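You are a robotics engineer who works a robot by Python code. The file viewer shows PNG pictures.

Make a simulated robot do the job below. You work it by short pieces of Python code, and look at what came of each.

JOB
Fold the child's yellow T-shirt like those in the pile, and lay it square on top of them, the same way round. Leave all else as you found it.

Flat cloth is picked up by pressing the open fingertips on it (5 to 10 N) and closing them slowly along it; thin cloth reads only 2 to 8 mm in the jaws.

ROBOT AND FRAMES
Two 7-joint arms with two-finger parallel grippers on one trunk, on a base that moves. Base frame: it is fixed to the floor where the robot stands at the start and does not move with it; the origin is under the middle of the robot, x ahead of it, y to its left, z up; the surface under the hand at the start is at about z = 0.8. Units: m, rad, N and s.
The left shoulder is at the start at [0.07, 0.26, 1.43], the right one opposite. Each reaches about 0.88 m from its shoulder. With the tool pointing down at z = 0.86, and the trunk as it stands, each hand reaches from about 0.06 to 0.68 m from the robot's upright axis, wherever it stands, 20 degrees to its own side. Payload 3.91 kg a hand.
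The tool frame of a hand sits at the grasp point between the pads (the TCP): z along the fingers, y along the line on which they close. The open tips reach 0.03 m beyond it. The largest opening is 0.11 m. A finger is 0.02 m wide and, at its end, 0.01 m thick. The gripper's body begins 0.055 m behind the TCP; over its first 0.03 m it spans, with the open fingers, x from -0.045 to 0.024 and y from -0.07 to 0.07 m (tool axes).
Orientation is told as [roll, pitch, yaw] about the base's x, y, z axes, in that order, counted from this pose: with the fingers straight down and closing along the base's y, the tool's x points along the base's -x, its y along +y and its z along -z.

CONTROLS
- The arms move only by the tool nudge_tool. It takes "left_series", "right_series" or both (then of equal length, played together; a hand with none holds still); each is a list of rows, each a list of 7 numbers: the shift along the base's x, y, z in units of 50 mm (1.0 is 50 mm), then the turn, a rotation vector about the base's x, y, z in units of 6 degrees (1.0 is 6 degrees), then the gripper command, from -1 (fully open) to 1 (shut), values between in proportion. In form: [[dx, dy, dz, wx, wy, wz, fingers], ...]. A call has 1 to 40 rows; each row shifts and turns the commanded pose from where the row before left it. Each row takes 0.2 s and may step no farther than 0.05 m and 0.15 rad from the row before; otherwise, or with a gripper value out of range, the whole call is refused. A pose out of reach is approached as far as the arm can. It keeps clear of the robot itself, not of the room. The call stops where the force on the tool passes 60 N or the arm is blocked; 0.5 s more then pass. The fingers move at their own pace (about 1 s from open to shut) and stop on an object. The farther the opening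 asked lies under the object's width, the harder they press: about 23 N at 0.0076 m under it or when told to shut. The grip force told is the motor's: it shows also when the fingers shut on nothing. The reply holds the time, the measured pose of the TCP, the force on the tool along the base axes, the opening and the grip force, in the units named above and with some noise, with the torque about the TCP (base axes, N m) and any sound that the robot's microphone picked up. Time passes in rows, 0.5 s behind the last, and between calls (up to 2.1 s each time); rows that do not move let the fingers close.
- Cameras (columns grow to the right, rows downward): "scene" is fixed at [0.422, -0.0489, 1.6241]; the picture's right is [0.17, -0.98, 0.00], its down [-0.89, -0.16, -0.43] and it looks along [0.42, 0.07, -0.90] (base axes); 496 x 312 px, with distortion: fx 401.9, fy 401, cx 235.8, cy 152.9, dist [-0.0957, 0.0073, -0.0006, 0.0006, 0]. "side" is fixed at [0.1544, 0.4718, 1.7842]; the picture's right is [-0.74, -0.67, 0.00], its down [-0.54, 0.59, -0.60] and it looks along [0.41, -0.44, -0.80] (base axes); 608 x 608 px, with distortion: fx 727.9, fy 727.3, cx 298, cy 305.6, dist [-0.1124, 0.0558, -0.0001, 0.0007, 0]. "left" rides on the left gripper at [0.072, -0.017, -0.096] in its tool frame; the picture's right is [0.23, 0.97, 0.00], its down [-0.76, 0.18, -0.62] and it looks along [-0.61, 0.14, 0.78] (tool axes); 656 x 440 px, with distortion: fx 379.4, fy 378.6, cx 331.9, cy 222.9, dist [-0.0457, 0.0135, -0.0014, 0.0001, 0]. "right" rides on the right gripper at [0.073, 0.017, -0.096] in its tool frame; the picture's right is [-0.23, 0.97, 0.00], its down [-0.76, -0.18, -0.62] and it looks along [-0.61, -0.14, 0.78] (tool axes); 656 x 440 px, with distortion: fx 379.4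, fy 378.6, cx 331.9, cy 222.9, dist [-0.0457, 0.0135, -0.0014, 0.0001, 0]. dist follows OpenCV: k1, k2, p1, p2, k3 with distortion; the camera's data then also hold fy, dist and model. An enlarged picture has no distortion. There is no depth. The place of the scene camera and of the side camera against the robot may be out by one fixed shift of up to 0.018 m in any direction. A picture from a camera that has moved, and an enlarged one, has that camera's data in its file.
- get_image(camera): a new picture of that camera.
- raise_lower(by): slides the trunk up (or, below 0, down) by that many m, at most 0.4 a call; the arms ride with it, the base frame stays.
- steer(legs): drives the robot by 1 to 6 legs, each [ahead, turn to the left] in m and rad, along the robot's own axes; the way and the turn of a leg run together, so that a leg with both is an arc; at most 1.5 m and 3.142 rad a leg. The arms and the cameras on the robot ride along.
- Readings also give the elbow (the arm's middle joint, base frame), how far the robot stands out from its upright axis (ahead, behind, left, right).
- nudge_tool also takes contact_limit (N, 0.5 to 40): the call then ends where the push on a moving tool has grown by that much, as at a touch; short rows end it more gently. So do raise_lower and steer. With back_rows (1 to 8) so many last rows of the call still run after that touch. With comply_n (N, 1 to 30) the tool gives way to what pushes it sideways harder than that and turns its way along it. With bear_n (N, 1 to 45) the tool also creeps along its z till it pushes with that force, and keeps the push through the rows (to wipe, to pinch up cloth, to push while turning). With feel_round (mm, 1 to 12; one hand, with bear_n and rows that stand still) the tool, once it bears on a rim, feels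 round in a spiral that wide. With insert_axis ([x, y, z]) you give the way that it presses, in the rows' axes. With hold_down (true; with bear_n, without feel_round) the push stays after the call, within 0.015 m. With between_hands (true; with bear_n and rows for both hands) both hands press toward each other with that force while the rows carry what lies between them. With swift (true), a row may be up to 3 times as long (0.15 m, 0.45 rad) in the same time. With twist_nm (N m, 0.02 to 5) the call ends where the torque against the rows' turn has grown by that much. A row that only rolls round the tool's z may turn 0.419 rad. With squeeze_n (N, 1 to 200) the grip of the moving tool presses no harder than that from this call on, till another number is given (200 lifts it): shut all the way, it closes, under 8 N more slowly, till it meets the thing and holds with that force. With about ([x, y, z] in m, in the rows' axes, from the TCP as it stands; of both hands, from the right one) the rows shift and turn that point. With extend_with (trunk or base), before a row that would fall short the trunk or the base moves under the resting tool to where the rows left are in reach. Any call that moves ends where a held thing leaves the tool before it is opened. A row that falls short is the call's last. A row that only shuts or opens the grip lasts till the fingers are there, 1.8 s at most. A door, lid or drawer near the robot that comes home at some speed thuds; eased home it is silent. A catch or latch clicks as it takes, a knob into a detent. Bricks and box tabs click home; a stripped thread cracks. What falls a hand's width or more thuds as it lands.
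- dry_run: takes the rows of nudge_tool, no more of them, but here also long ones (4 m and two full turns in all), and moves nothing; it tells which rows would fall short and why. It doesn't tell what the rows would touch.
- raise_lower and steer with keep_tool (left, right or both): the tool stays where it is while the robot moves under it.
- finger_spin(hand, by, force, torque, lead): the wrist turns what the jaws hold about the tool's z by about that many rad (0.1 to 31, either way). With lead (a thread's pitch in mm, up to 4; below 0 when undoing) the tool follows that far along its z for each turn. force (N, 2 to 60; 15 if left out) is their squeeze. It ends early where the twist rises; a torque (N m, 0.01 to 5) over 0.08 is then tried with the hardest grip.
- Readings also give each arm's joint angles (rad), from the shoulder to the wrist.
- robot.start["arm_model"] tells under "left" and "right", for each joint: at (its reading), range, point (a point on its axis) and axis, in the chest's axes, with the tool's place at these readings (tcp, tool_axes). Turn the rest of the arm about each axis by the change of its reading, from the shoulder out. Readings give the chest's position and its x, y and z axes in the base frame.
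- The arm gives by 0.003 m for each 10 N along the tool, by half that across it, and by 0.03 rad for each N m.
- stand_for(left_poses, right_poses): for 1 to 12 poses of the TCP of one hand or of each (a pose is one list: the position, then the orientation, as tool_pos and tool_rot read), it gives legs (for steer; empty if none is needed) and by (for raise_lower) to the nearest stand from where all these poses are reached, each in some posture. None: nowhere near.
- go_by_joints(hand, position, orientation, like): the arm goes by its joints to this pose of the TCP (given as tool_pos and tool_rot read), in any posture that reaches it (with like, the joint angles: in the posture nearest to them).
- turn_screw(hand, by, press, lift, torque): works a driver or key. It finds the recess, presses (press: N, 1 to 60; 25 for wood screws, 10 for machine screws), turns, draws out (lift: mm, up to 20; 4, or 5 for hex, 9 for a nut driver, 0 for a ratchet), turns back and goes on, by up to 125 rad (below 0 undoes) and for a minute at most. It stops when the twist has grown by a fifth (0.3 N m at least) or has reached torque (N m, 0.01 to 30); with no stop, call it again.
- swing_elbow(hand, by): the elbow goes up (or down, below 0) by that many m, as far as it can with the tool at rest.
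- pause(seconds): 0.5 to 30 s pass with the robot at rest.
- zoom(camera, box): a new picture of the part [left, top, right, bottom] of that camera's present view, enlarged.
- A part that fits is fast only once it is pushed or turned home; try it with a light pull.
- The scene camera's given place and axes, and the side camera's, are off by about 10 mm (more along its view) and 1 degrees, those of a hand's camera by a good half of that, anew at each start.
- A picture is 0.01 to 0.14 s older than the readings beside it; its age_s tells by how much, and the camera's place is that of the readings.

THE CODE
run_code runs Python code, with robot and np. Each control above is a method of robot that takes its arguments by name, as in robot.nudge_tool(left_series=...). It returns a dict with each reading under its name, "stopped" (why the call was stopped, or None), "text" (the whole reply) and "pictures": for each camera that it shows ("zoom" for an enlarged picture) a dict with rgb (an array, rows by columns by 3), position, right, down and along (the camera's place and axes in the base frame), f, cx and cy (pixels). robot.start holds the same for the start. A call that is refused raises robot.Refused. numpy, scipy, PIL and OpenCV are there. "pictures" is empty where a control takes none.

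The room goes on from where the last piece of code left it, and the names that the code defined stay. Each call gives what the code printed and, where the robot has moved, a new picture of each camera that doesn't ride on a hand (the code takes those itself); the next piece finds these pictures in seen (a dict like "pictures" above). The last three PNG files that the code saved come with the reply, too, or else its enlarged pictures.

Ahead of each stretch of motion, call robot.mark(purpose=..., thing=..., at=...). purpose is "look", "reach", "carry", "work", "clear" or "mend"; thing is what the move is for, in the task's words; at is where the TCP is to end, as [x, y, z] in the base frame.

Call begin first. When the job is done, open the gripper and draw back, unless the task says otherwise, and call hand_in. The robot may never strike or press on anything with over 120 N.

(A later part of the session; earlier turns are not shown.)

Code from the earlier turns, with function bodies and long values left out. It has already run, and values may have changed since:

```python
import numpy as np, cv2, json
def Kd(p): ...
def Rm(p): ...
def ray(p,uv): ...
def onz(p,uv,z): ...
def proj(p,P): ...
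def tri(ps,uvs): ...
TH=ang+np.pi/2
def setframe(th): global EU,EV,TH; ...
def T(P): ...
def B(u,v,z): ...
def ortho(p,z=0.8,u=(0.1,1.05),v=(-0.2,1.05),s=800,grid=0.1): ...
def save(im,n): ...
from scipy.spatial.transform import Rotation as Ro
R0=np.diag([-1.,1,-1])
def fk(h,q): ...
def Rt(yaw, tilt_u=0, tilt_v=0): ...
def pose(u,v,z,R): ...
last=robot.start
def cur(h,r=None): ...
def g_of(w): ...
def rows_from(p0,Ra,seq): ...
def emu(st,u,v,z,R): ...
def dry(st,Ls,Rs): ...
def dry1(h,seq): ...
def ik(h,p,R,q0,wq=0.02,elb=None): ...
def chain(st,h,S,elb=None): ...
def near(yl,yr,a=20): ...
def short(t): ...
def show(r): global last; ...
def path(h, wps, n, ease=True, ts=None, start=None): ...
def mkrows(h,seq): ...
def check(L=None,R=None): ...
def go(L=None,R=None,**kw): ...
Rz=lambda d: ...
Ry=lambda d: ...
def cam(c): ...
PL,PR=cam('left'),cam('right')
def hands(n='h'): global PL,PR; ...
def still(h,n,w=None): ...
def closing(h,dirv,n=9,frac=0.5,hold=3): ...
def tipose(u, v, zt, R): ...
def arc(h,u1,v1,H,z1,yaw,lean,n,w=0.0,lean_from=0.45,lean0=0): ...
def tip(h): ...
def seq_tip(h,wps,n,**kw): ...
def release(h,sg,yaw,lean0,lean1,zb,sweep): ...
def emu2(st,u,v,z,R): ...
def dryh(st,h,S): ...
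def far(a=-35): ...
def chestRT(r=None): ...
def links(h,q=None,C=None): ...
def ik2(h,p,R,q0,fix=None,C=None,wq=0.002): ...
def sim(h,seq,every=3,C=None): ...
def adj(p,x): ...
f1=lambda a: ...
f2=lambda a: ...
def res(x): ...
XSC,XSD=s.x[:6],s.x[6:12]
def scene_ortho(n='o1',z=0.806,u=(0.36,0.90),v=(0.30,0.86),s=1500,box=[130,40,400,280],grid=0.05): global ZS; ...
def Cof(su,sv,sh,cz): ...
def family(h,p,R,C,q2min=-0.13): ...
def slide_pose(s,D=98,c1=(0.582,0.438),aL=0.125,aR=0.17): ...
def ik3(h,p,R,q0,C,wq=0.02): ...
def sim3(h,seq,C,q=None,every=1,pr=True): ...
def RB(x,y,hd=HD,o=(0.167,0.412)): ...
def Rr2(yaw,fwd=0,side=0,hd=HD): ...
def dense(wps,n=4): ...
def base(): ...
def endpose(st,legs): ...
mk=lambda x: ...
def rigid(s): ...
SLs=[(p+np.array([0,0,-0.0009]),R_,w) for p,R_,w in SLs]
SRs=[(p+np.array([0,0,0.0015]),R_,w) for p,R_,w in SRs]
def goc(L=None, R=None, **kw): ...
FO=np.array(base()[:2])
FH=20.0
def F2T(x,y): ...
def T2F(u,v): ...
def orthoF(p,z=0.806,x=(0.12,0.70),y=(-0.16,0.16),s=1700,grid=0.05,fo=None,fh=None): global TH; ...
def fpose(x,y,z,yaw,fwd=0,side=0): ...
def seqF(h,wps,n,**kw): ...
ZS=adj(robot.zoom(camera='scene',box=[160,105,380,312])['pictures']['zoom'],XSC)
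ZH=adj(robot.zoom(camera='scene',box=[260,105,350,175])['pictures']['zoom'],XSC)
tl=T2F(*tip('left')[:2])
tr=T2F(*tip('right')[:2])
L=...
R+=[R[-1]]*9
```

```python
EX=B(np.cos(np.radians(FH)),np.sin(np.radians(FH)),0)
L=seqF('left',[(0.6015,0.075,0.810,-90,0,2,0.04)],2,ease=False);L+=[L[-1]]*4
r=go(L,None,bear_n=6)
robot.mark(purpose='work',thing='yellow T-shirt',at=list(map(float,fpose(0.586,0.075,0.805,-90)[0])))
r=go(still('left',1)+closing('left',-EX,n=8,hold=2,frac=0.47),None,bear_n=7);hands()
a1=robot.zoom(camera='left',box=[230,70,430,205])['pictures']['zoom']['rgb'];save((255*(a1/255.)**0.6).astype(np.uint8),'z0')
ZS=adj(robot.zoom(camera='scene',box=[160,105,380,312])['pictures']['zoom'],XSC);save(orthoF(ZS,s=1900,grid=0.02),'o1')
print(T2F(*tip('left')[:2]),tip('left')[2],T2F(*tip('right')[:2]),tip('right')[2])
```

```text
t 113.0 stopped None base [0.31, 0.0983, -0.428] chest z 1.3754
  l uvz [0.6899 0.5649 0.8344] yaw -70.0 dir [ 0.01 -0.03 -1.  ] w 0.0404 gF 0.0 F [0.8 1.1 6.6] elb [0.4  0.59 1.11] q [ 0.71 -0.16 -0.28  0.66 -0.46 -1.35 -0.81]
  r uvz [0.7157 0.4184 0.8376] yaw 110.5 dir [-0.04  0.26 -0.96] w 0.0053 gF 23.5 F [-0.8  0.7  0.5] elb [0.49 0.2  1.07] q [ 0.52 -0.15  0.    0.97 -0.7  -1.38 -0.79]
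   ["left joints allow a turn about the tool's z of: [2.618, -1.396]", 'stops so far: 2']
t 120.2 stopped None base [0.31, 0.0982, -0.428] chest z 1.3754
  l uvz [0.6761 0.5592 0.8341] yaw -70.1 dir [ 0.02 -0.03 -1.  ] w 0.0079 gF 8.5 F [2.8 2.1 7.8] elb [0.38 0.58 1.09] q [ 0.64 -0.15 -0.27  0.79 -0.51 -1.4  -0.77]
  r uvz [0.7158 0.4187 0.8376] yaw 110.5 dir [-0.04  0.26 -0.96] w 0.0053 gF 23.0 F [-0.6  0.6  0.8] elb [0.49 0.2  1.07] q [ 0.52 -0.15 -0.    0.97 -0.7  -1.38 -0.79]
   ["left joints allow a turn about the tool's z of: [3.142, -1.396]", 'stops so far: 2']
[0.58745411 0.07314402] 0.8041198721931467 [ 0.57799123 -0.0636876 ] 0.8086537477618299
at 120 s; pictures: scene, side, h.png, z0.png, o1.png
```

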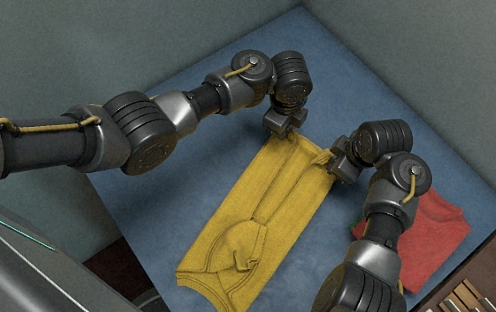

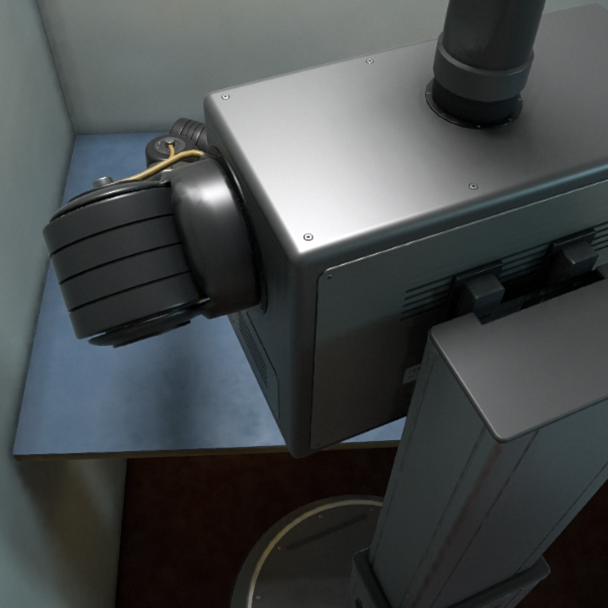

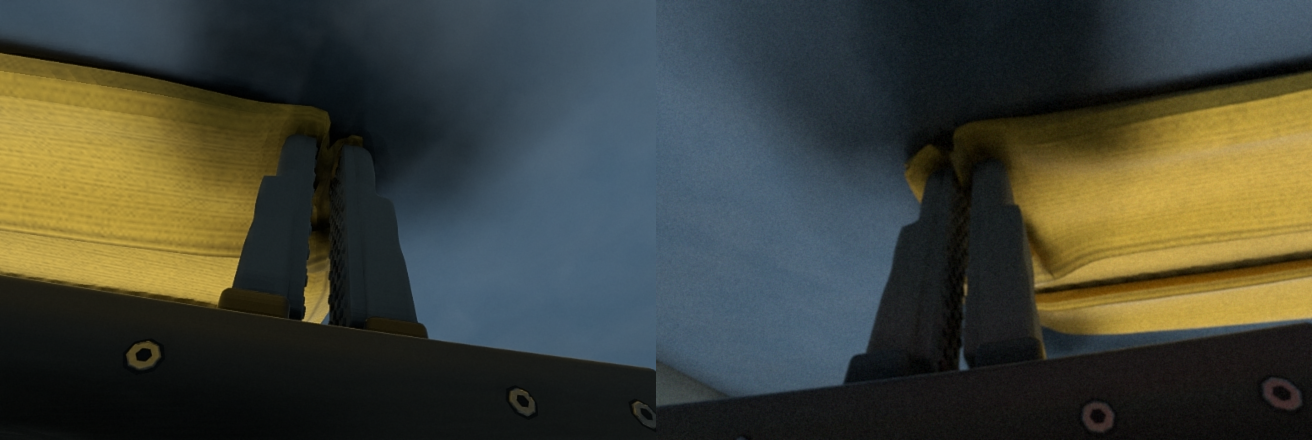

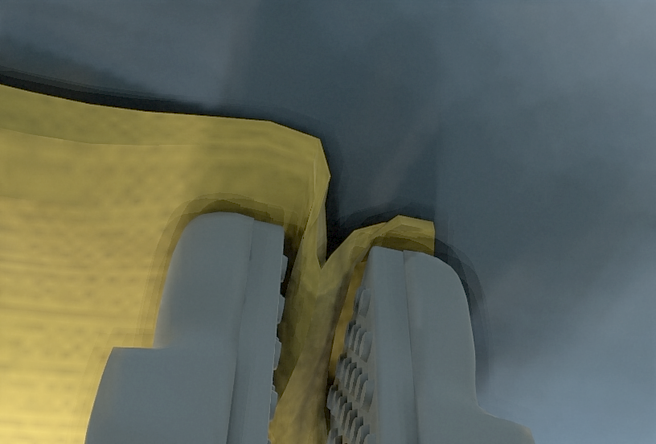

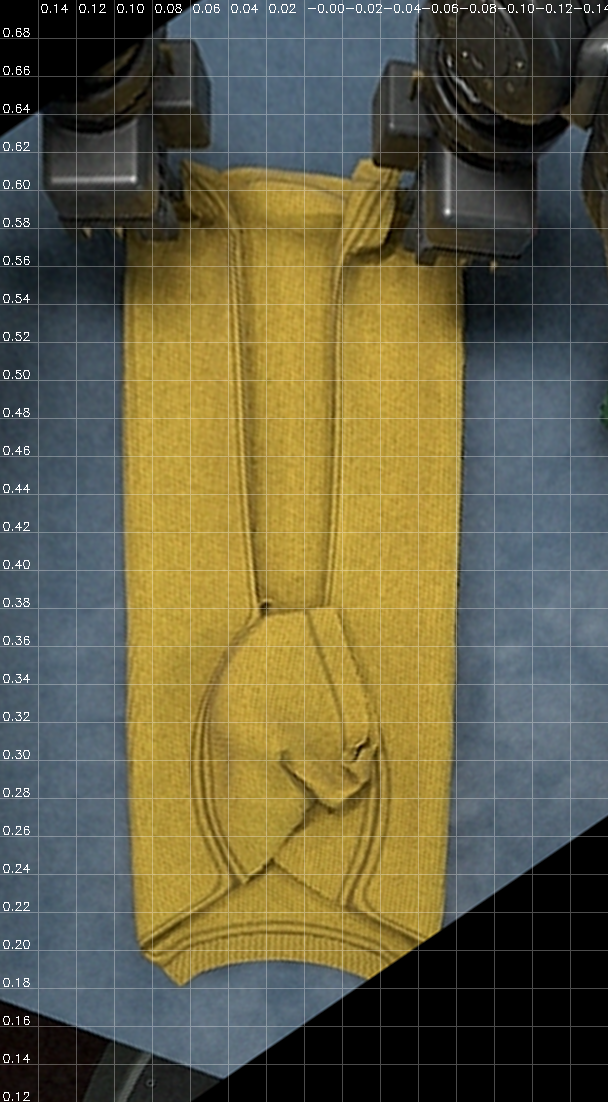

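```python
def hemfold(lean,side,n=26,H=1.0):
    out={}
    for h,sg,y0,y1,x1,s0 in (('left',1,0.073,0.071,0.243,2),('right',-1,-0.064,-0.058,0.243,15)):
        x0=T2F(*tip(h)[:2])[0]
        pts=[(0.09,0.045,0.2),(0.27,0.10,0.6),(0.5,0.135,0.9),(0.73,0.105,1),(0.91,0.052,1),(1.0,None,1)]
        w=[]
        for k,z,l in pts:
            w.append((x0+(x1-x0)*k,y0+(y1-y0)*k,0.825 if z is None else 0.805+z*H,-90*sg,lean*l,sg*(s0+(side-s0)*min(1,k*3)),0.0))
        out[h]=seqF(h,w,n,ts=[0.13,0.31,0.5,0.69,0.87,1.0])
    return out['left'],out['right']
for lean,side in ((-35,12),(-28,12),(-20,12)):
    L,R=hemfold(lean,side);print(lean,side)
    sim('left',L,4);sim('right',R,4);check(L,R)
```

```text
-35 12
   l 4 [ 0.47 -0.15 -0.2   1.18 -0.61 -1.56 -0.73] e0.000 elb [0.33 0.57 1.06]
   l 8 [ 0.22 -0.18 -0.13  1.69 -0.71 -1.63 -0.75] e0.000 elb [0.25 0.53 1.02]
   l 12 [-0.03 -0.11 -0.24  2.11 -0.77 -1.58 -0.66] e0.000 elb [0.16 0.52 1.  ]
   l 16 [ 0.16  0.33 -0.83  2.26 -1.2  -1.55  0.49] e0.001 elb [0.16 0.68 1.02]
   l 20 [ 0.42  0.35 -1.45  2.17 -1.47 -1.69  1.32] e0.000 elb [0.23 0.71 1.04]
   l 24 [ 0.52  0.28 -1.78  2.06 -1.47 -1.76  1.62] e0.000 elb [0.26 0.69 1.05]
   l 26 [ 0.53  0.26 -1.85  2.03 -1.47 -1.77  1.7 ] e0.000 elb [0.27 0.68 1.05]
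   r 4 [ 0.41 -0.21  0.07  1.25 -0.81 -1.53 -0.76] e0.000 elb [0.44 0.2  1.05]
   r 8 [ 0.19 -0.27  0.05  1.71 -0.9  -1.62 -0.73] e0.000 elb [0.36 0.2  1.02]
   r 12 [-0.05 -0.17 -0.15  2.12 -0.98 -1.59 -0.54] e0.000 elb [0.29 0.14 1.  ]
   r 16 [ 0.07  0.23 -0.69  2.25 -1.4  -1.59  0.52] e0.001 elb [0.38 0.03 1.01]
   r 20 [ 0.38  0.34 -1.4   2.16 -1.47 -1.71  1.28] e0.000 elb [0.47 0.03 1.04]
   r 24 [ 0.48  0.27 -1.73  2.05 -1.47 -1.77  1.59] e0.000 elb [0.49 0.06 1.04]
   r 26 [ 0.5   0.25 -1.8   2.01 -1.47 -1.78  1.66] e0.000 elb [0.49 0.07 1.04]
left_series 26 max step 0.024 m 0.067 rad
right_series 26 max step 0.024 m 0.062 rad
left hand would fall short: row 16, 17, 18, 19, 20, 21, 23, 26 (row 16: the arm would meet the other arm; short by 0.019 m and 0.017 rad; another posture of the arm reaches the last pose)
right hand would fall short: row 16, 17, 18, 19, 20, 21, 23, 26 (row 16: joint 3, 5 at its end (1 is at the shoulder); short by 0.019 m and 0.017 rad; another posture of the arm reaches the last pose)
-28 12
   l 4 [ 0.48 -0.16 -0.18  1.16 -0.61 -1.57 -0.74] e0.000 elb [0.33 0.57 1.06]
   l 8 [ 0.24 -0.23 -0.07  1.65 -0.72 -1.69 -0.8 ] e0.000 elb [0.26 0.52 1.03]
   l 12 [-0.03 -0.29 -0.07  2.08 -0.78 -1.7  -0.86] e0.000 elb [0.18 0.46 1.01]
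   l 16 [-0.19 -0.02 -0.31  2.25 -0.99 -1.56 -0.36] e0.001 elb [0.09 0.53 1.  ]
   l 20 [ 0.21  0.35 -1.07  2.19 -1.47 -1.56  0.98] e0.001 elb [0.17 0.69 1.02]
   l 24 [ 0.52  0.31 -1.67  2.1  -1.47 -1.59  1.55] e0.000 elb [0.26 0.7  1.05]
   l 26 [ 0.57  0.28 -1.79  2.07 -1.47 -1.6   1.67] e0.000 elb [0.28 0.69 1.06]
   r 4 [ 0.42 -0.21  0.09  1.23 -0.81 -1.54 -0.77] e0.000 elb [0.45 0.21 1.05]
   r 8 [ 0.22 -0.32  0.12  1.67 -0.91 -1.69 -0.78] e0.000 elb [0.37 0.22 1.03]
   r 12 [-0.04 -0.38  0.04  2.09 -1.   -1.71 -0.78] e0.000 elb [0.27 0.21 1.02]
   r 16 [-0.2  -0.11 -0.21  2.25 -1.24 -1.59 -0.22] e0.001 elb [0.25 0.1  1.  ]
   r 20 [ 0.17  0.32 -1.04  2.19 -1.47 -1.58  0.95] e0.001 elb [0.41 0.01 1.02]
   r 24 [ 0.46  0.31 -1.6   2.09 -1.47 -1.61  1.49] e0.000 elb [0.49 0.05 1.04]
   r 26 [ 0.52  0.28 -1.72  2.06 -1.47 -1.61  1.61] e0.000 elb [0.5  0.06 1.05]
left_series 26 max step 0.024 m 0.055 rad
right_series 26 max step 0.024 m 0.050 rad
left hand would fall short: row 19, 20, 22, 25 (row 19: joint 3, 5 at its end (1 is at the shoulder); short by 0.011 m and 0.0 rad; another posture of the arm reaches the last pose)
right hand would fall short: row 18, 19, 20, 22, 25 (row 18: joint 3, 5 at its end (1 is at the shoulder); short by 0.007 m and 0.0 rad; another posture of the arm reaches the last pose)
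-20 12
   l 4 [ 0.5  -0.17 -0.16  1.14 -0.62 -1.59 -0.75] e0.000 elb [0.34 0.57 1.06]
   l 8 [ 0.27 -0.27 -0.01  1.6  -0.72 -1.76 -0.83] e0.000 elb [0.28 0.51 1.03]
   l 12 [ 0.01 -0.4   0.03  2.04 -0.75 -1.83 -0.98] e0.000 elb [0.21 0.43 1.03]
   l 16 [-0.25 -0.31 -0.08  2.23 -0.83 -1.7  -0.86] e0.000 elb [0.11 0.43 1.02]
   l 20 [-0.23  0.11 -0.43  2.21 -1.08 -1.52 -0.08] e0.001 elb [0.06 0.56 1.  ]
   l 24 [ 0.38  0.44 -1.41  2.14 -1.07 -1.42  0.94] e0.001 elb [0.21 0.73 1.05]
   l 26 [ 0.59  0.4  -1.75  2.12 -0.94 -1.4   1.12] e0.001 elb [0.27 0.74 1.07]
   r 4 [ 0.44 -0.22  0.1   1.2  -0.81 -1.56 -0.77] e0.000 elb [0.45 0.21 1.05]
   r 8 [ 0.26 -0.36  0.18  1.63 -0.91 -1.76 -0.81] e0.000 elb [0.37 0.23 1.04]
   r 12 [-0.01 -0.4   0.02  2.06 -0.74 -1.82 -0.97] e0.000 elb [0.28 0.22 1.03]
   r 16 [-0.26 -0.29 -0.11  2.23 -0.86 -1.7  -0.77] e0.000 elb [0.21 0.15 1.02]
   r 20 [-0.21  0.12 -0.48  2.2  -1.13 -1.54  0.03] e0.001 elb [0.27 0.02 1.  ]
   r 24 [ 0.31  0.39 -1.31  2.12 -1.21 -1.45  0.99] e0.001 elb [0.46 0.   1.03]
   r 26 [ 0.51  0.37 -1.62  2.1  -1.12 -1.43  1.2 ] e0.001 elb [0.51 0.03 1.06]
left_series 26 max step 0.024 m 0.043 rad
right_series 26 max step 0.024 m 0.036 rad
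every row is in reach
at 120 s; pictures: scene, side
```

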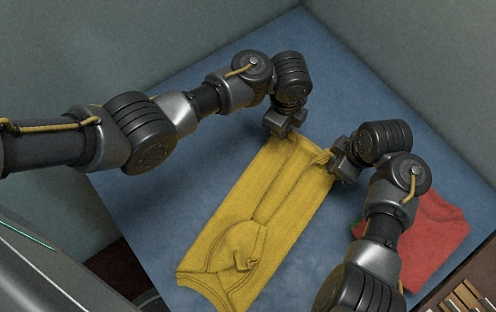

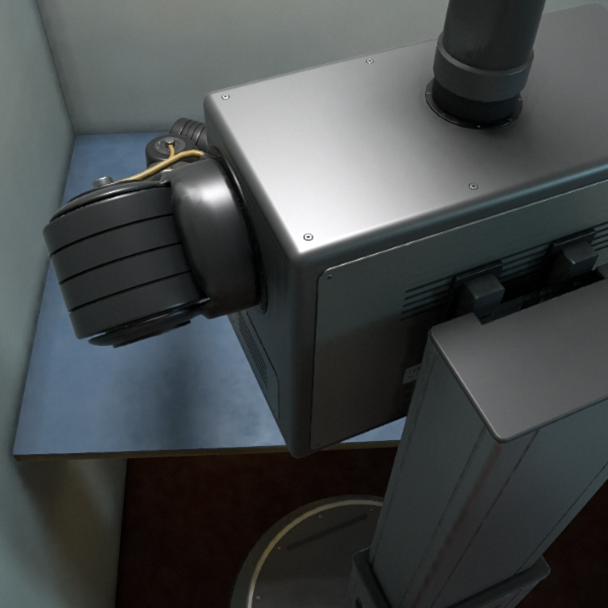

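```python
for lean,side,H in ((-30,20,0.95),(-25,18,0.9),(-35,24,0.95)):
    L,R=hemfold(lean,side,H=H);print(lean,side)
    sim('left',L,4);sim('right',R,4);check(L,R)
```

```text
-30 20
   l 4 [ 0.47 -0.16 -0.15  1.17 -0.63 -1.56 -0.75] e0.000 elb [0.33 0.57 1.06]
   l 8 [ 0.22 -0.29  0.08  1.65 -0.78 -1.64 -0.89] e0.000 elb [0.26 0.5  1.03]
   l 12 [-0.12 -0.4   0.01  2.1  -0.35 -1.59 -1.44] e0.001 elb [0.17 0.42 1.03]
   l 16 [-0.45 -0.4  -0.1   2.26 -0.13 -1.37 -1.72] e0.007 elb [0.06 0.37 1.05]
   l 20 [-0.65 -0.38 -0.03  2.21 -0.37 -1.1  -1.59] e0.000 elb [-0.    0.36  1.08]
   l 24 [-0.74 -0.36 -0.02  2.14 -0.36 -0.95 -1.63] e0.000 elb [-0.03  0.36  1.09]
   l 26 [-0.76 -0.36 -0.01  2.11 -0.36 -0.91 -1.64] e0.000 elb [-0.04  0.36  1.1 ]
   r 4 [ 0.42 -0.22  0.12  1.22 -0.83 -1.53 -0.78] e0.000 elb [0.45 0.21 1.05]
   r 8 [ 0.22 -0.39  0.29  1.67 -0.99 -1.65 -0.87] e0.000 elb [0.36 0.23 1.04]
   r 12 [-0.14 -0.4  -0.    2.11 -0.34 -1.58 -1.44] e0.000 elb [0.24 0.2  1.03]
   r 16 [-0.39 -0.12 -0.28  2.26 -0.24 -1.35 -1.24] e0.003 elb [0.18 0.08 1.02]
   r 20 [-0.59 -0.07 -0.4   2.21  0.09 -1.09 -1.53] e0.000 elb [0.12 0.04 1.05]
   r 24 [-0.67 -0.03 -0.41  2.13  0.08 -0.93 -1.51] e0.000 elb [0.1  0.02 1.06]
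   r 26 [-0.69 -0.03 -0.41  2.11  0.07 -0.88 -1.5 ] e0.000 elb [0.09 0.01 1.07]
left_series 26 max step 0.024 m 0.068 rad
right_series 26 max step 0.024 m 0.055 rad
right hand would fall short: row 17 (row 17: the arm can't take that pose from this posture; short by 0.008 m and 0.0 rad; another posture of the arm reaches the last pose)
-25 18
   l 4 [ 0.48 -0.16 -0.15  1.14 -0.62 -1.56 -0.75] e0.000 elb [0.33 0.57 1.06]
   l 8 [ 0.24 -0.29  0.06  1.62 -0.76 -1.67 -0.87] e0.000 elb [0.27 0.5  1.03]
   l 12 [-0.07 -0.4   0.05  2.06 -0.53 -1.66 -1.25] e0.000 elb [0.18 0.42 1.03]
   l 16 [-0.36 -0.3  -0.08  2.23 -0.53 -1.48 -1.2 ] e0.000 elb [0.07 0.42 1.03]
   l 20 [-0.23  0.36 -0.95  2.21  0.48 -1.25 -1.15] e0.001 elb [0.03 0.64 1.02]
   l 24 [-0.31  0.37 -0.99  2.15  0.55 -1.11 -1.2 ] e0.000 elb [-0.    0.63  1.03]
   l 26 [-0.32  0.38 -1.    2.13  0.56 -1.07 -1.19] e0.000 elb [-0.01  0.63  1.03]
   r 4 [ 0.43 -0.22  0.12  1.2  -0.82 -1.53 -0.78] e0.000 elb [0.45 0.21 1.05]
   r 8 [ 0.24 -0.38  0.26  1.63 -0.96 -1.68 -0.85] e0.000 elb [0.36 0.23 1.04]
   r 12 [-0.09 -0.4   0.03  2.07 -0.52 -1.65 -1.25] e0.000 elb [0.25 0.21 1.03]
   r 16 [-0.34 -0.22 -0.14  2.23 -0.62 -1.47 -1.  ] e0.001 elb [0.19 0.12 1.02]
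   r 20 [ 0.41  0.51 -1.82  2.2   0.87 -1.3  -0.68] e0.004 elb [ 0.48 -0.03  1.06]
   r 24 [ 0.33  0.47 -1.91  2.12  1.11 -1.19 -0.85] e0.000 elb [ 0.45 -0.03  1.04]
   r 26 [ 0.31  0.46 -1.92  2.1   1.11 -1.17 -0.85] e0.000 elb [ 0.45 -0.03  1.04]
left_series 26 max step 0.024 m 0.059 rad
right_series 26 max step 0.023 m 0.045 rad
every row is in reach
-35 24
   l 4 [ 0.46 -0.16 -0.14  1.18 -0.64 -1.54 -0.76] e0.000 elb [0.33 0.56 1.06]
   l 8 [ 0.2  -0.31  0.14  1.68 -0.83 -1.59 -0.92] e0.000 elb [0.26 0.49 1.03]
   l 12 [-0.13 -0.4  -0.18  2.11  0.65 -1.53 -2.31] e0.002 elb [0.16 0.41 1.03]
   l 16 [-0.28 -0.4  -0.34  2.27  1.37 -1.46 -3.  ] e0.163 elb [0.12 0.39 1.04]
   l 20 [-0.43 -0.4  -0.36  2.28  1.32 -1.42 -3.  ] e0.474 elb [0.07 0.37 1.05]
   l 24 [-0.49 -0.4  -0.35  2.24  1.29 -1.4  -3.  ] e0.677 elb [0.05 0.36 1.06]
   l 26 [-0.5  -0.4  -0.34  2.23  1.28 -1.4  -3.  ] e0.733 elb [0.05 0.36 1.06]
   r 4 [ 0.41 -0.22  0.14  1.23 -0.84 -1.51 -0.78] e0.000 elb [0.44 0.21 1.05]
   r 8 [ 0.28 -0.4   0.44  1.6  -1.46 -1.6  -0.54] e0.010 elb [0.38 0.24 1.04]
   r 12 [-0.04 -0.4   0.28  2.07 -1.47 -1.39 -0.55] e0.124 elb [0.27 0.21 1.02]
   r 16 [-0.39 -0.06 -0.17  2.25 -0.66 -1.18 -0.9 ] e0.002 elb [0.19 0.06 1.01]
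   r 20 [-0.66 -0.18 -0.14  2.19 -0.38 -0.94 -1.38] e0.000 elb [0.09 0.07 1.06]
   r 24 [-0.74 -0.18 -0.13  2.11 -0.34 -0.78 -1.47] e0.000 elb [0.07 0.06 1.08]
   r 26 [-0.76 -0.18 -0.13  2.08 -0.33 -0.74 -1.48] e0.000 elb [0.06 0.05 1.08]
left_series 26 max step 0.024 m 0.081 rad
right_series 26 max step 0.024 m 0.066 rad
every row is in reach
at 120 s; pictures: scene, side
```

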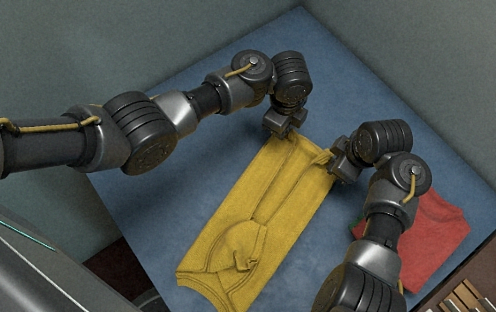

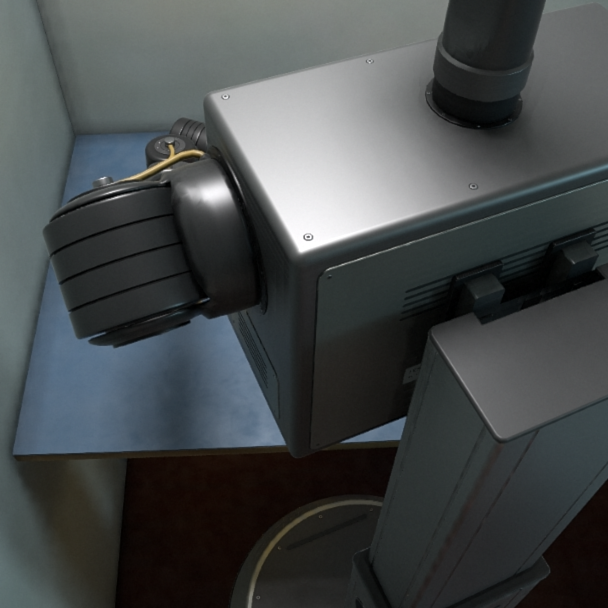

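```python
L,R=hemfold(-25,18,H=0.9)
L=[(p+np.array([0,0,0.002*min(1,(i+1)/3)]),R_,w) for i,(p,R_,w) in enumerate(L)]
if check(L,R):
    robot.mark(purpose='work',thing='yellow T-shirt',at=list(map(float,L[-1][0])))
    r=go(L,R);hands()
    ZS=adj(robot.zoom(camera='scene',box=[150,170,330,312])['pictures']['zoom'],XSC)
    save(np.hstack([orthoF(p_,x=(0.14,0.48),y=(-0.13,0.14),s=1700,grid=0.02,z=0.81) for p_ in (PL,ZS,PR)]),'o1')
    print(T2F(*tip('left')[:2]),tip('left')[2],T2F(*tip('right')[:2]),tip('right')[2])
```

```text
left_series 26 max step 0.024 m 0.059 rad
right_series 26 max step 0.023 m 0.045 rad
every row is in reach
t 129.6 stopped None base [0.31, 0.0982, -0.428] chest z 1.3749
  l uvz [0.3373 0.4435 0.8487] yaw -77.5 dir [ 0.47 -0.15 -0.87] w 0.0073 gF 6.8 F [ 1.1  0.6 -2.3] elb [0.3  0.73 1.08] q [ 0.71  0.31 -2.5   2.1   1.26 -1.25 -0.42]
  r uvz [0.3903 0.3051 0.8505] yaw 118.2 dir [ 0.27  0.43 -0.86] w 0.0049 gF 23.1 F [-0.6  1.6 -0.5] elb [0.56 0.26 1.17] q [ 1.04 -0.18 -2.57  2.1  -1.2  -1.4   2.4 ]
   ["left joints allow a turn about the tool's z of: [2.618, -4.538]", "right joints allow a turn about the tool's z of: [1.047, -5.411]", 'stops so far: 2']
[0.24085944 0.07219824] 0.822637125154079 [ 0.24350912 -0.05743676] 0.8245862368523937
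at 130 s; pictures: scene, side, h.png, o1.png
```

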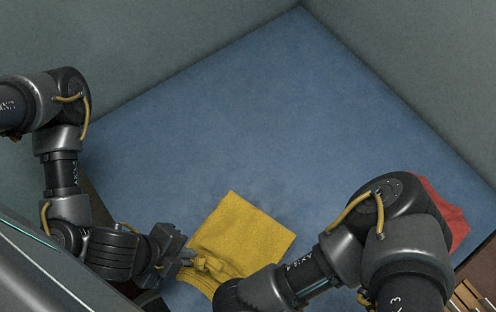

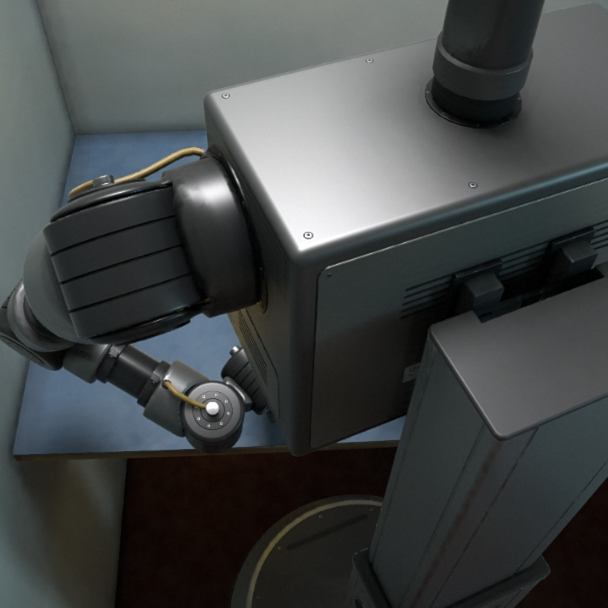

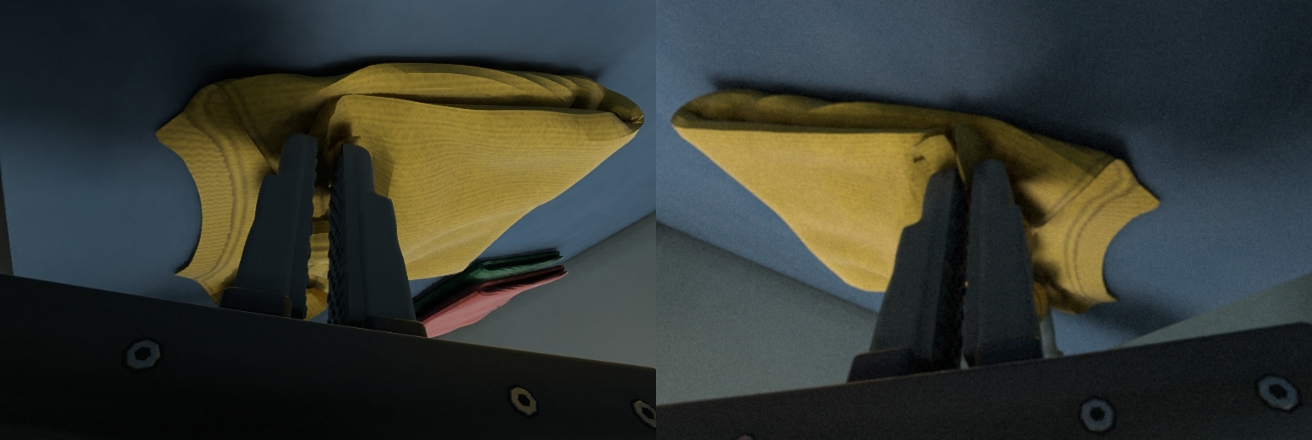

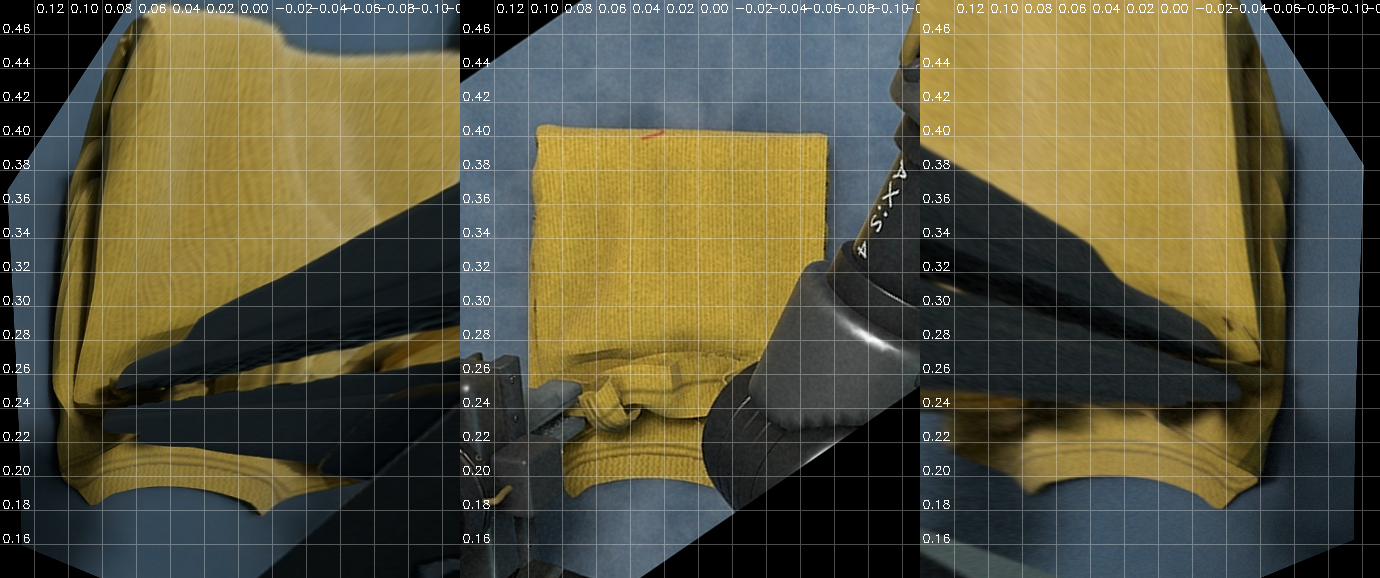

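```python
def rel_reach(h,sg,y1,n=14,zt=0.868):
    p,R=cur(h);t=tip(h);x,y=T2F(*t[:2])
    S=[(*tipose(*F2T(x,y),t[2]+0.001,R),0.014),(*tipose(*F2T(x-0.003,y),t[2]+0.003,R),0.024),(*tipose(*F2T(x-0.007,y+sg*0.002),t[2]+0.008,R),0.028)]
    S+=seqF(h,[(x-0.010,y+sg*0.012,0.862,-90*sg,-20,17*sg,0.03),(0.32,y1+sg*0.006,zt+0.004,-90*sg,-9,12*sg,0.04),(0.394,y1,zt-0.018,-90*sg,0,7*sg,0.044)],n,start=S[-1],ts=[0.25,0.64,1])
    return S
L=rel_reach('left',1,0.075);R=rel_reach('right',-1,-0.057)
sim('left',L,4);sim('right',R,4);check(L,R)
```

```text
l 4 [ 0.53  0.39 -2.29  2.16  1.47 -1.23 -0.86] e0.001 elb [0.24 0.73 1.05]
   l 8 [-0.46 -0.1  -0.7   2.29  1.47 -1.29 -2.6 ] e0.015 elb [0.01 0.45 1.03]
   l 12 [-0.25 -0.4  -0.37  2.04  1.47 -1.28 -2.9 ] e0.455 elb [0.12 0.39 1.03]
   l 16 [-0.02 -0.4  -0.3   1.73  1.47 -1.32 -2.8 ] e0.568 elb [0.2  0.42 1.03]
   l 17 [ 0.02 -0.4  -0.29  1.67  1.47 -1.33 -2.79] e0.566 elb [0.21 0.42 1.03]
   r 4 [ 0.89  0.11 -2.24  2.16 -1.27 -1.47  2.02] e0.001 elb [0.58 0.15 1.12]
   r 8 [ 0.09  0.53 -1.14  2.28 -0.61 -1.41  0.26] e0.008 elb [ 0.4  -0.07  1.04]
   r 12 [-0.21 -0.08 -0.41  2.11 -0.1  -1.74 -1.1 ] e0.000 elb [0.25 0.09 1.  ]
   r 16 [-0.01 -0.15 -0.36  1.85 -0.09 -1.83 -1.13] e0.000 elb [0.31 0.14 1.  ]
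   r 17 [ 0.02 -0.15 -0.35  1.81 -0.08 -1.84 -1.13] e0.000 elb [0.32 0.15 1.  ]
left_series 17 max step 0.029 m 0.050 rad
right_series 17 max step 0.028 m 0.050 rad
left hand would fall short: row 8, 9, 10, 11, 12, 13, 14, 15, 16, 17 (row 8: joint 5 at its end (1 is at the shoulder); short by 0.005 m and 0.017 rad; another posture of the arm reaches the last pose)
right hand would fall short: row 8, 9 (row 8: the arm can't take that pose from this posture; short by 0.005 m and 0.035 rad; another posture of the arm reaches the last pose)
at 130 s; pictures: scene, side
```

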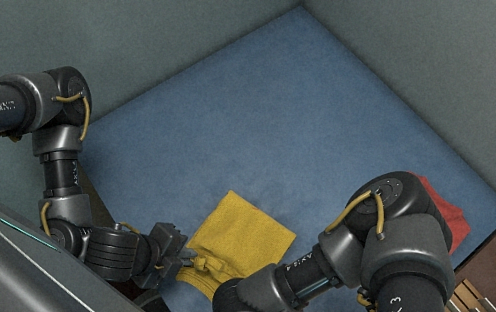

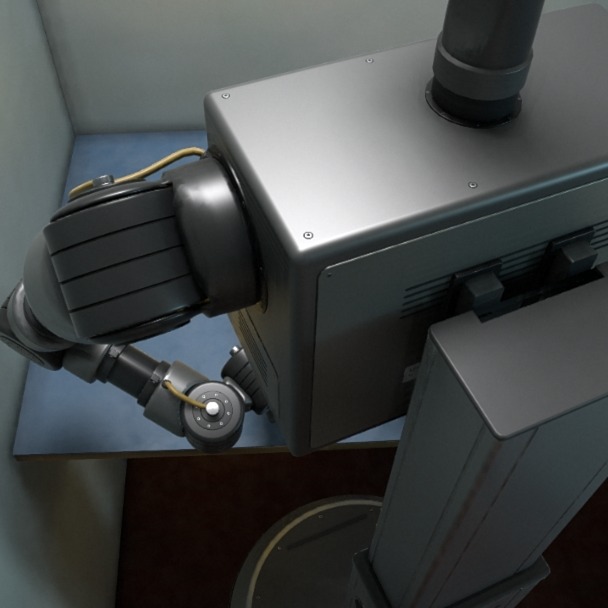

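```python
def fkB(h,q,C):
    t,Rr,_=fk(h,q);return C[0]@t+C[1],Ro.from_matrix(C[0]@Rr@R0)
Rc,pc=chestRT();C=(Rc,pc+[0,0,0.054])
TGT={}
for h,sg,y1 in (('left',1,0.075),('right',-1,-0.057)):
    p,R=fpose(0.394,y1,0.85,-90*sg,0,7*sg)
    q0=np.array(last[h+'_joint angles'])
    Fm=family(h,p,R,C,q2min=-0.08)
    print(h,'family');[print('   ',np.round(q,2)) for q in Fm]
    q1,e=ik2(h,p,R,np.array([0,0,-0.7,1.75,0.1,-1.7,-1.0]),fix=(1,0.03),C=C);TGT[h]=q1;print(np.round(q1,2),e)
    for s_ in np.linspace(0,1,7):
        q=q0+(q1-q0)*s_;pp,RR=fkB(h,q,C);t=T(pp-RR.apply([0,0,0.03]));d=T(RR.apply([0,0,-1.]))
        print('   ',np.round(T2F(*t[:2]),3),round(t[2],3),np.round(d,2),'elb',np.round(links(h,q,C)[1][3],2))
```

```text
left family
    [ 1.12  0.22 -2.    1.6  -0.92 -0.42  1.29]
    [ 1.01  0.26 -1.8   1.58 -1.05 -0.5   1.2 ]
    [ 0.9   0.28 -1.6   1.56 -1.17 -0.59  1.11]
    [ 0.78  0.28 -1.4   1.53 -1.29 -0.68  1.02]
    [ 0.68  0.26 -1.2   1.51 -1.4  -0.79  0.95]
    [ 0.08 -0.07 -0.6   1.61  0.8  -1.69 -1.77]
[ 0.24 -0.   -0.9   1.52  1.47 -1.83 -2.14] 0.08399805884492215
    [0.241 0.072] 0.877 [ 0.47 -0.16 -0.87] elb [0.3  0.73 1.14]
    [0.296 0.031] 0.89 [ 0.53 -0.08 -0.84] elb [0.29 0.7  1.12]
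    [0.346 0.012] 0.902 [ 0.53  0.01 -0.85] elb [0.28 0.67 1.1 ]
    [0.384 0.014] 0.906 [ 0.46  0.07 -0.88] elb [0.27 0.64 1.09]
    [0.406 0.03 ] 0.899 [ 0.34  0.09 -0.94] elb [0.26 0.62 1.08]
    [0.409 0.054] 0.881 [ 0.18  0.03 -0.98] elb [0.25 0.59 1.07]
    [0.391 0.078] 0.856 [ 0.03 -0.1  -0.99] elb [0.24 0.57 1.07]
right family
    [ 1.12  0.2  -2.    1.59 -0.92 -0.42  1.32]
    [ 1.01  0.24 -1.8   1.57 -1.06 -0.5   1.23]
    [ 0.9   0.26 -1.6   1.54 -1.18 -0.59  1.13]
    [ 0.78  0.26 -1.4   1.52 -1.29 -0.69  1.05]
    [ 0.67  0.24 -1.2   1.49 -1.4  -0.8   0.97]
[ 0.25 -0.01 -0.93  1.52  1.47 -1.82 -2.1 ] 0.10239415723471511
    [ 0.243 -0.058] 0.878 [ 0.27  0.43 -0.86] elb [0.56 0.25 1.22]
    [0.213 0.073] 0.905 [ 0.24  0.56 -0.79] elb [0.54 0.24 1.18]
    [0.253 0.157] 0.954 [ 0.33  0.57 -0.75] elb [0.52 0.23 1.15]
    [0.331 0.169] 0.982 [ 0.41  0.45 -0.79] elb [0.49 0.21 1.13]
    [0.399 0.117] 0.967 [ 0.37  0.26 -0.89] elb [0.46 0.19 1.1 ]
    [0.42  0.029] 0.918 [ 0.18  0.12 -0.98] elb [0.43 0.16 1.08]
    [ 0.39  -0.061] 0.857 [-0.04  0.09 -1.  ] elb [0.4  0.14 1.07]
at 130 s; pictures: none, as the robot has not moved
```

```python
def rel_reach(h,sg,y1,mid,side1,n=16):
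    p,R=cur(h);t=tip(h);x,y=T2F(*t[:2])
    S=[(*tipose(*F2T(x,y),t[2]+0.001,R),0.014),(*tipose(*F2T(x-0.003,y),t[2]+0.003,R),0.024),(*tipose(*F2T(x-0.007,y+sg*0.002),t[2]+0.008,R),0.028)]
    S+=seqF(h,[(x-0.008,y+sg*0.012,0.862,-90*sg,-26,20*sg,0.03),(mid[0],y1+sg*0.012,mid[1],-90*sg,mid[2],mid[3]*sg,0.04),(0.394,y1,0.845,-90*sg,0,side1*sg,0.044)],n,start=S[-1],ts=[0.2,0.6,1])
    return S
for mid in ((0.35,0.875,-26,20),(0.38,0.88,-24,22),(0.36,0.875,-30,14),(0.33,0.87,-20,24),(0.40,0.88,-25,15)):
  for s1 in (7,10):
    L=rel_reach('left',1,0.075,mid,s1);R=rel_reach('right',-1,-0.057,mid,s1)
    print(mid,s1,short(robot.dry_run(left_series=mkrows('left',L),right_series=mkrows('right',R))['text']))
```

```text
(0.35, 0.875, -26, 20) 7 right hand would fall short: row 10, 11, 12, 13, 14, 15, 16, 17, 18, 19 (row 10: joint 3, 5 at its end (1 is at the shoulder); short by 0.005 m and 0.0 rad; another posture of the arm reaches the last pose)
(0.35, 0.875, -26, 20) 10 right hand would fall short: row 10, 11, 12, 13, 14, 15, 16, 17, 18, 19 (row 10: joint 3, 5 at its end (1 is at the shoulder); short by 0.005 m and 0.0 rad; another posture of the arm reaches the last pose)
(0.38, 0.88, -24, 22) 7 right hand would fall short: row 10, 11, 12, 13, 14, 15, 16, 17, 18, 19 (row 10: joint 3, 5 at its end (1 is at the shoulder); short by 0.031 m and 0.017 rad; another posture of the arm reaches the last pose)
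(0.38, 0.88, -24, 22) 10 right hand would fall short: row 10, 11, 12, 13, 14, 15, 16, 17, 18, 19 (row 10: joint 3, 5 at its end (1 is at the shoulder); short by 0.031 m and 0.017 rad; another posture of the arm reaches the last pose)
(0.36, 0.875, -30, 14) 7 every row is in reach
(0.36, 0.875, -30, 14) 10 every row is in reach
(0.33, 0.87, -20, 24) 7 right hand would fall short: row 10, 11, 12, 13, 14, 15, 16, 17, 18, 19 (row 10: joint 3, 5 at its end (1 is at the shoulder); short by 0.017 m and 0.017 rad; another posture of the arm reaches the last pose)
(0.33, 0.87, -20, 24) 10 right hand would fall short: row 10, 11, 12, 13, 14, 15, 16, 17, 18, 19 (row 10: joint 3, 5 at its end (1 is at the shoulder); short by 0.017 m and 0.017 rad; another posture of the arm reaches the last pose)
(0.4, 0.88, -25, 15) 7 right hand would fall short: row 10 (row 10: joint 3 at its end (1 is at the shoulder); short by 0.034 m and 0.017 rad; another posture of the arm reaches the last pose)
(0.4, 0.88, -25, 15) 10 right hand would fall short: row 10 (row 10: joint 3 at its end (1 is at the shoulder); short by 0.034 m and 0.017 rad; another posture of the arm reaches the last pose)
at 130 s; pictures: scene, side
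```

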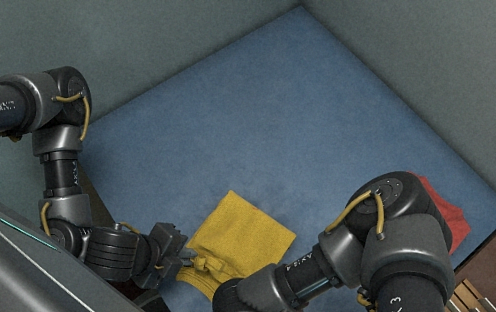

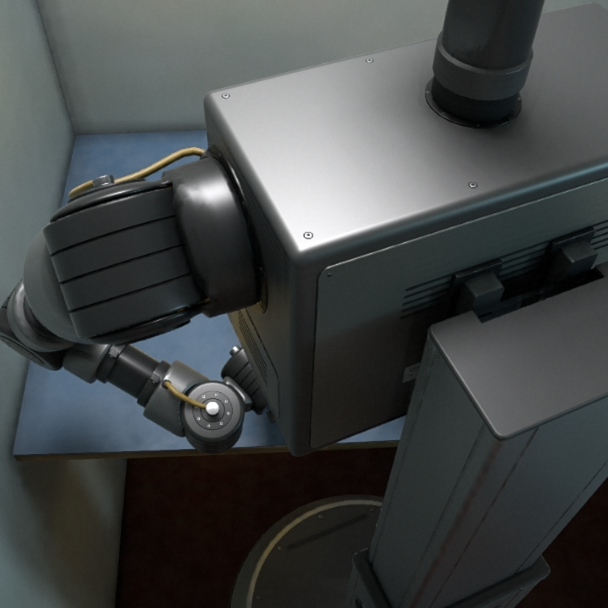

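```python
mid=(0.36,0.875,-30,14)
L=rel_reach('left',1,0.075,mid,7);R=rel_reach('right',-1,-0.057,mid,7)
C=chestRT()
for i in (0,6,9,12,15,18):
    Fm=family('left',L[i][0],L[i][1],C,q2min=-0.15)
    print(i,[(round(q[2],1),round(q[4],1),round(links('left',q,C)[1][3][1],3)) for q in Fm].__repr__().replace('np.float64',''))
sim('left',L,3)
```

```text
0 [((-2.0), (1.0), (0.743)), ((-1.8), (1.0), (0.736)), ((-1.6), (0.9), (0.721)), ((-1.4), (0.8), (0.699)), ((-1.2), (0.7), (0.67)), ((-1.0), (0.6), (0.632)), ((-0.8), (0.4), (0.584)), ((-0.6), (0.3), (0.525)), ((-0.4), (0.1), (0.457))]
6 [((-2.0), (1.5), (0.731)), ((-1.8), (1.3), (0.727)), ((-1.6), (1.1), (0.716)), ((-1.4), (1.0), (0.698)), ((-1.2), (0.8), (0.673)), ((-1.0), (0.6), (0.64)), ((-0.8), (0.4), (0.598)), ((-0.6), (0.2), (0.546)), ((-0.4), (-0.0), (0.486)), ((-0.2), (-0.2), (0.422))]
9 [((-2.0), (1.4), (0.75)), ((-1.8), (1.2), (0.744)), ((-1.6), (1.1), (0.73)), ((-1.4), (1.0), (0.709)), ((-1.2), (0.9), (0.68)), ((-1.0), (0.7), (0.642)), ((-0.8), (0.6), (0.593)), ((-0.6), (0.4), (0.532)), ((-0.4), (0.2), (0.463))]
12 [((-2.0), (-0.9), (0.768)), ((-1.8), (-1.0), (0.776)), ((-1.6), (-1.1), (0.776)), ((-1.4), (-1.2), (0.768)), ((-1.2), (-1.3), (0.752)), ((-1.0), (-1.3), (0.729)), ((-0.8), (-1.3), (0.699)), ((-0.8), (0.8), (0.58)), ((-0.8), (1.0), (0.562)), ((-0.6), (-1.3), (0.659)), ((-0.6), (-0.2), (0.612))]
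15 [((-2.0), (-1.0), (0.752)), ((-1.8), (-1.1), (0.76)), ((-1.6), (-1.3), (0.758)), ((-1.4), (-1.4), (0.749)), ((-1.0), (1.2), (0.62)), ((-0.8), (0.9), (0.591)), ((-0.6), (0.4), (0.559)), ((-0.4), (-0.0), (0.524))]
18 [((-2.0), (-1.0), (0.736)), ((-1.8), (-1.1), (0.743)), ((-1.6), (-1.3), (0.741)), ((-1.4), (-1.4), (0.732)), ((-1.0), (1.3), (0.613)), ((-0.8), (0.9), (0.585)), ((-0.6), (0.5), (0.554)), ((-0.4), (0.1), (0.521))]
   l 3 [ 0.61  0.33 -2.42  2.13  1.47 -1.23 -0.73] e0.001 elb [0.26 0.72 1.06]
   l 6 [ 0.33  0.47 -2.04  2.24  1.47 -1.14 -1.15] e0.000 elb [0.17 0.73 1.04]
   l 9 [ 0.27  0.47 -1.85  2.26  1.46 -1.18 -1.31] e0.000 elb [0.15 0.72 1.04]
   l 12 [ 0.17  0.52 -1.23  2.16  0.35 -1.3  -0.67] e0.002 elb [0.13 0.73 1.04]
   l 15 [-0.1   0.   -0.49  2.01  0.13 -1.62 -1.26] e0.000 elb [0.12 0.54 1.  ]
   l 18 [ 0.02 -0.08 -0.43  1.84  0.14 -1.8  -1.29] e0.000 elb [0.17 0.53 1.  ]
   l 19 [ 0.04 -0.1  -0.43  1.8   0.15 -1.83 -1.29] e0.000 elb [0.18 0.53 1.  ]
at 130 s; pictures: none, as the robot has not moved
```

```python
if check(L,R):
    robot.mark(purpose='reach',thing='yellow T-shirt',at=list(map(float,L[-1][0])))
    r=go(L,R);hands()
    ZS=adj(robot.zoom(camera='scene',box=[150,170,330,312])['pictures']['zoom'],XSC)
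    save(np.hstack([orthoF(p_,x=(0.14,0.48),y=(-0.13,0.14),s=1700,grid=0.02,z=0.815) for p_ in (PL,ZS,PR)]),'o1')
    print(T2F(*tip('left')[:2]),tip('left')[2],T2F(*tip('right')[:2]),tip('right')[2])
```

```text
left_series 19 max step 0.033 m 0.102 rad
right_series 19 max step 0.033 m 0.102 rad
every row is in reach
t 135.4 stopped None base [0.31, 0.0982, -0.428] chest z 1.376
  l uvz [0.4929 0.4978 0.8744] yaw -70.2 dir [ 0.04 -0.11 -0.99] w 0.0475 gF 0.1 F [ 0.8  1.6 -1.7] elb [0.18 0.51 1.  ] q [ 0.01 -0.15 -0.32  1.8  -0.09 -1.82 -1.17]
  r uvz [0.5411 0.3656 0.875 ] yaw 109.9 dir [-0.04  0.12 -0.99] w 0.0436 gF 0.0 F [-0.5  0.6 -1.4] elb [0.66 0.16 1.26] q [ 1.3   0.17 -2.13  1.75 -0.88 -0.36  1.52]
   ["left joints allow a turn about the tool's z of: [0.0, -0.524]", "right joints allow a turn about the tool's z of: [1.571, -4.712]", 'stops so far: 2']
[0.39404124 0.07561331] 0.8446159791981389 [ 0.3942427  -0.05773126] 0.8452380632045438
at 135 s; pictures: scene, side, h.png, o1.png
```

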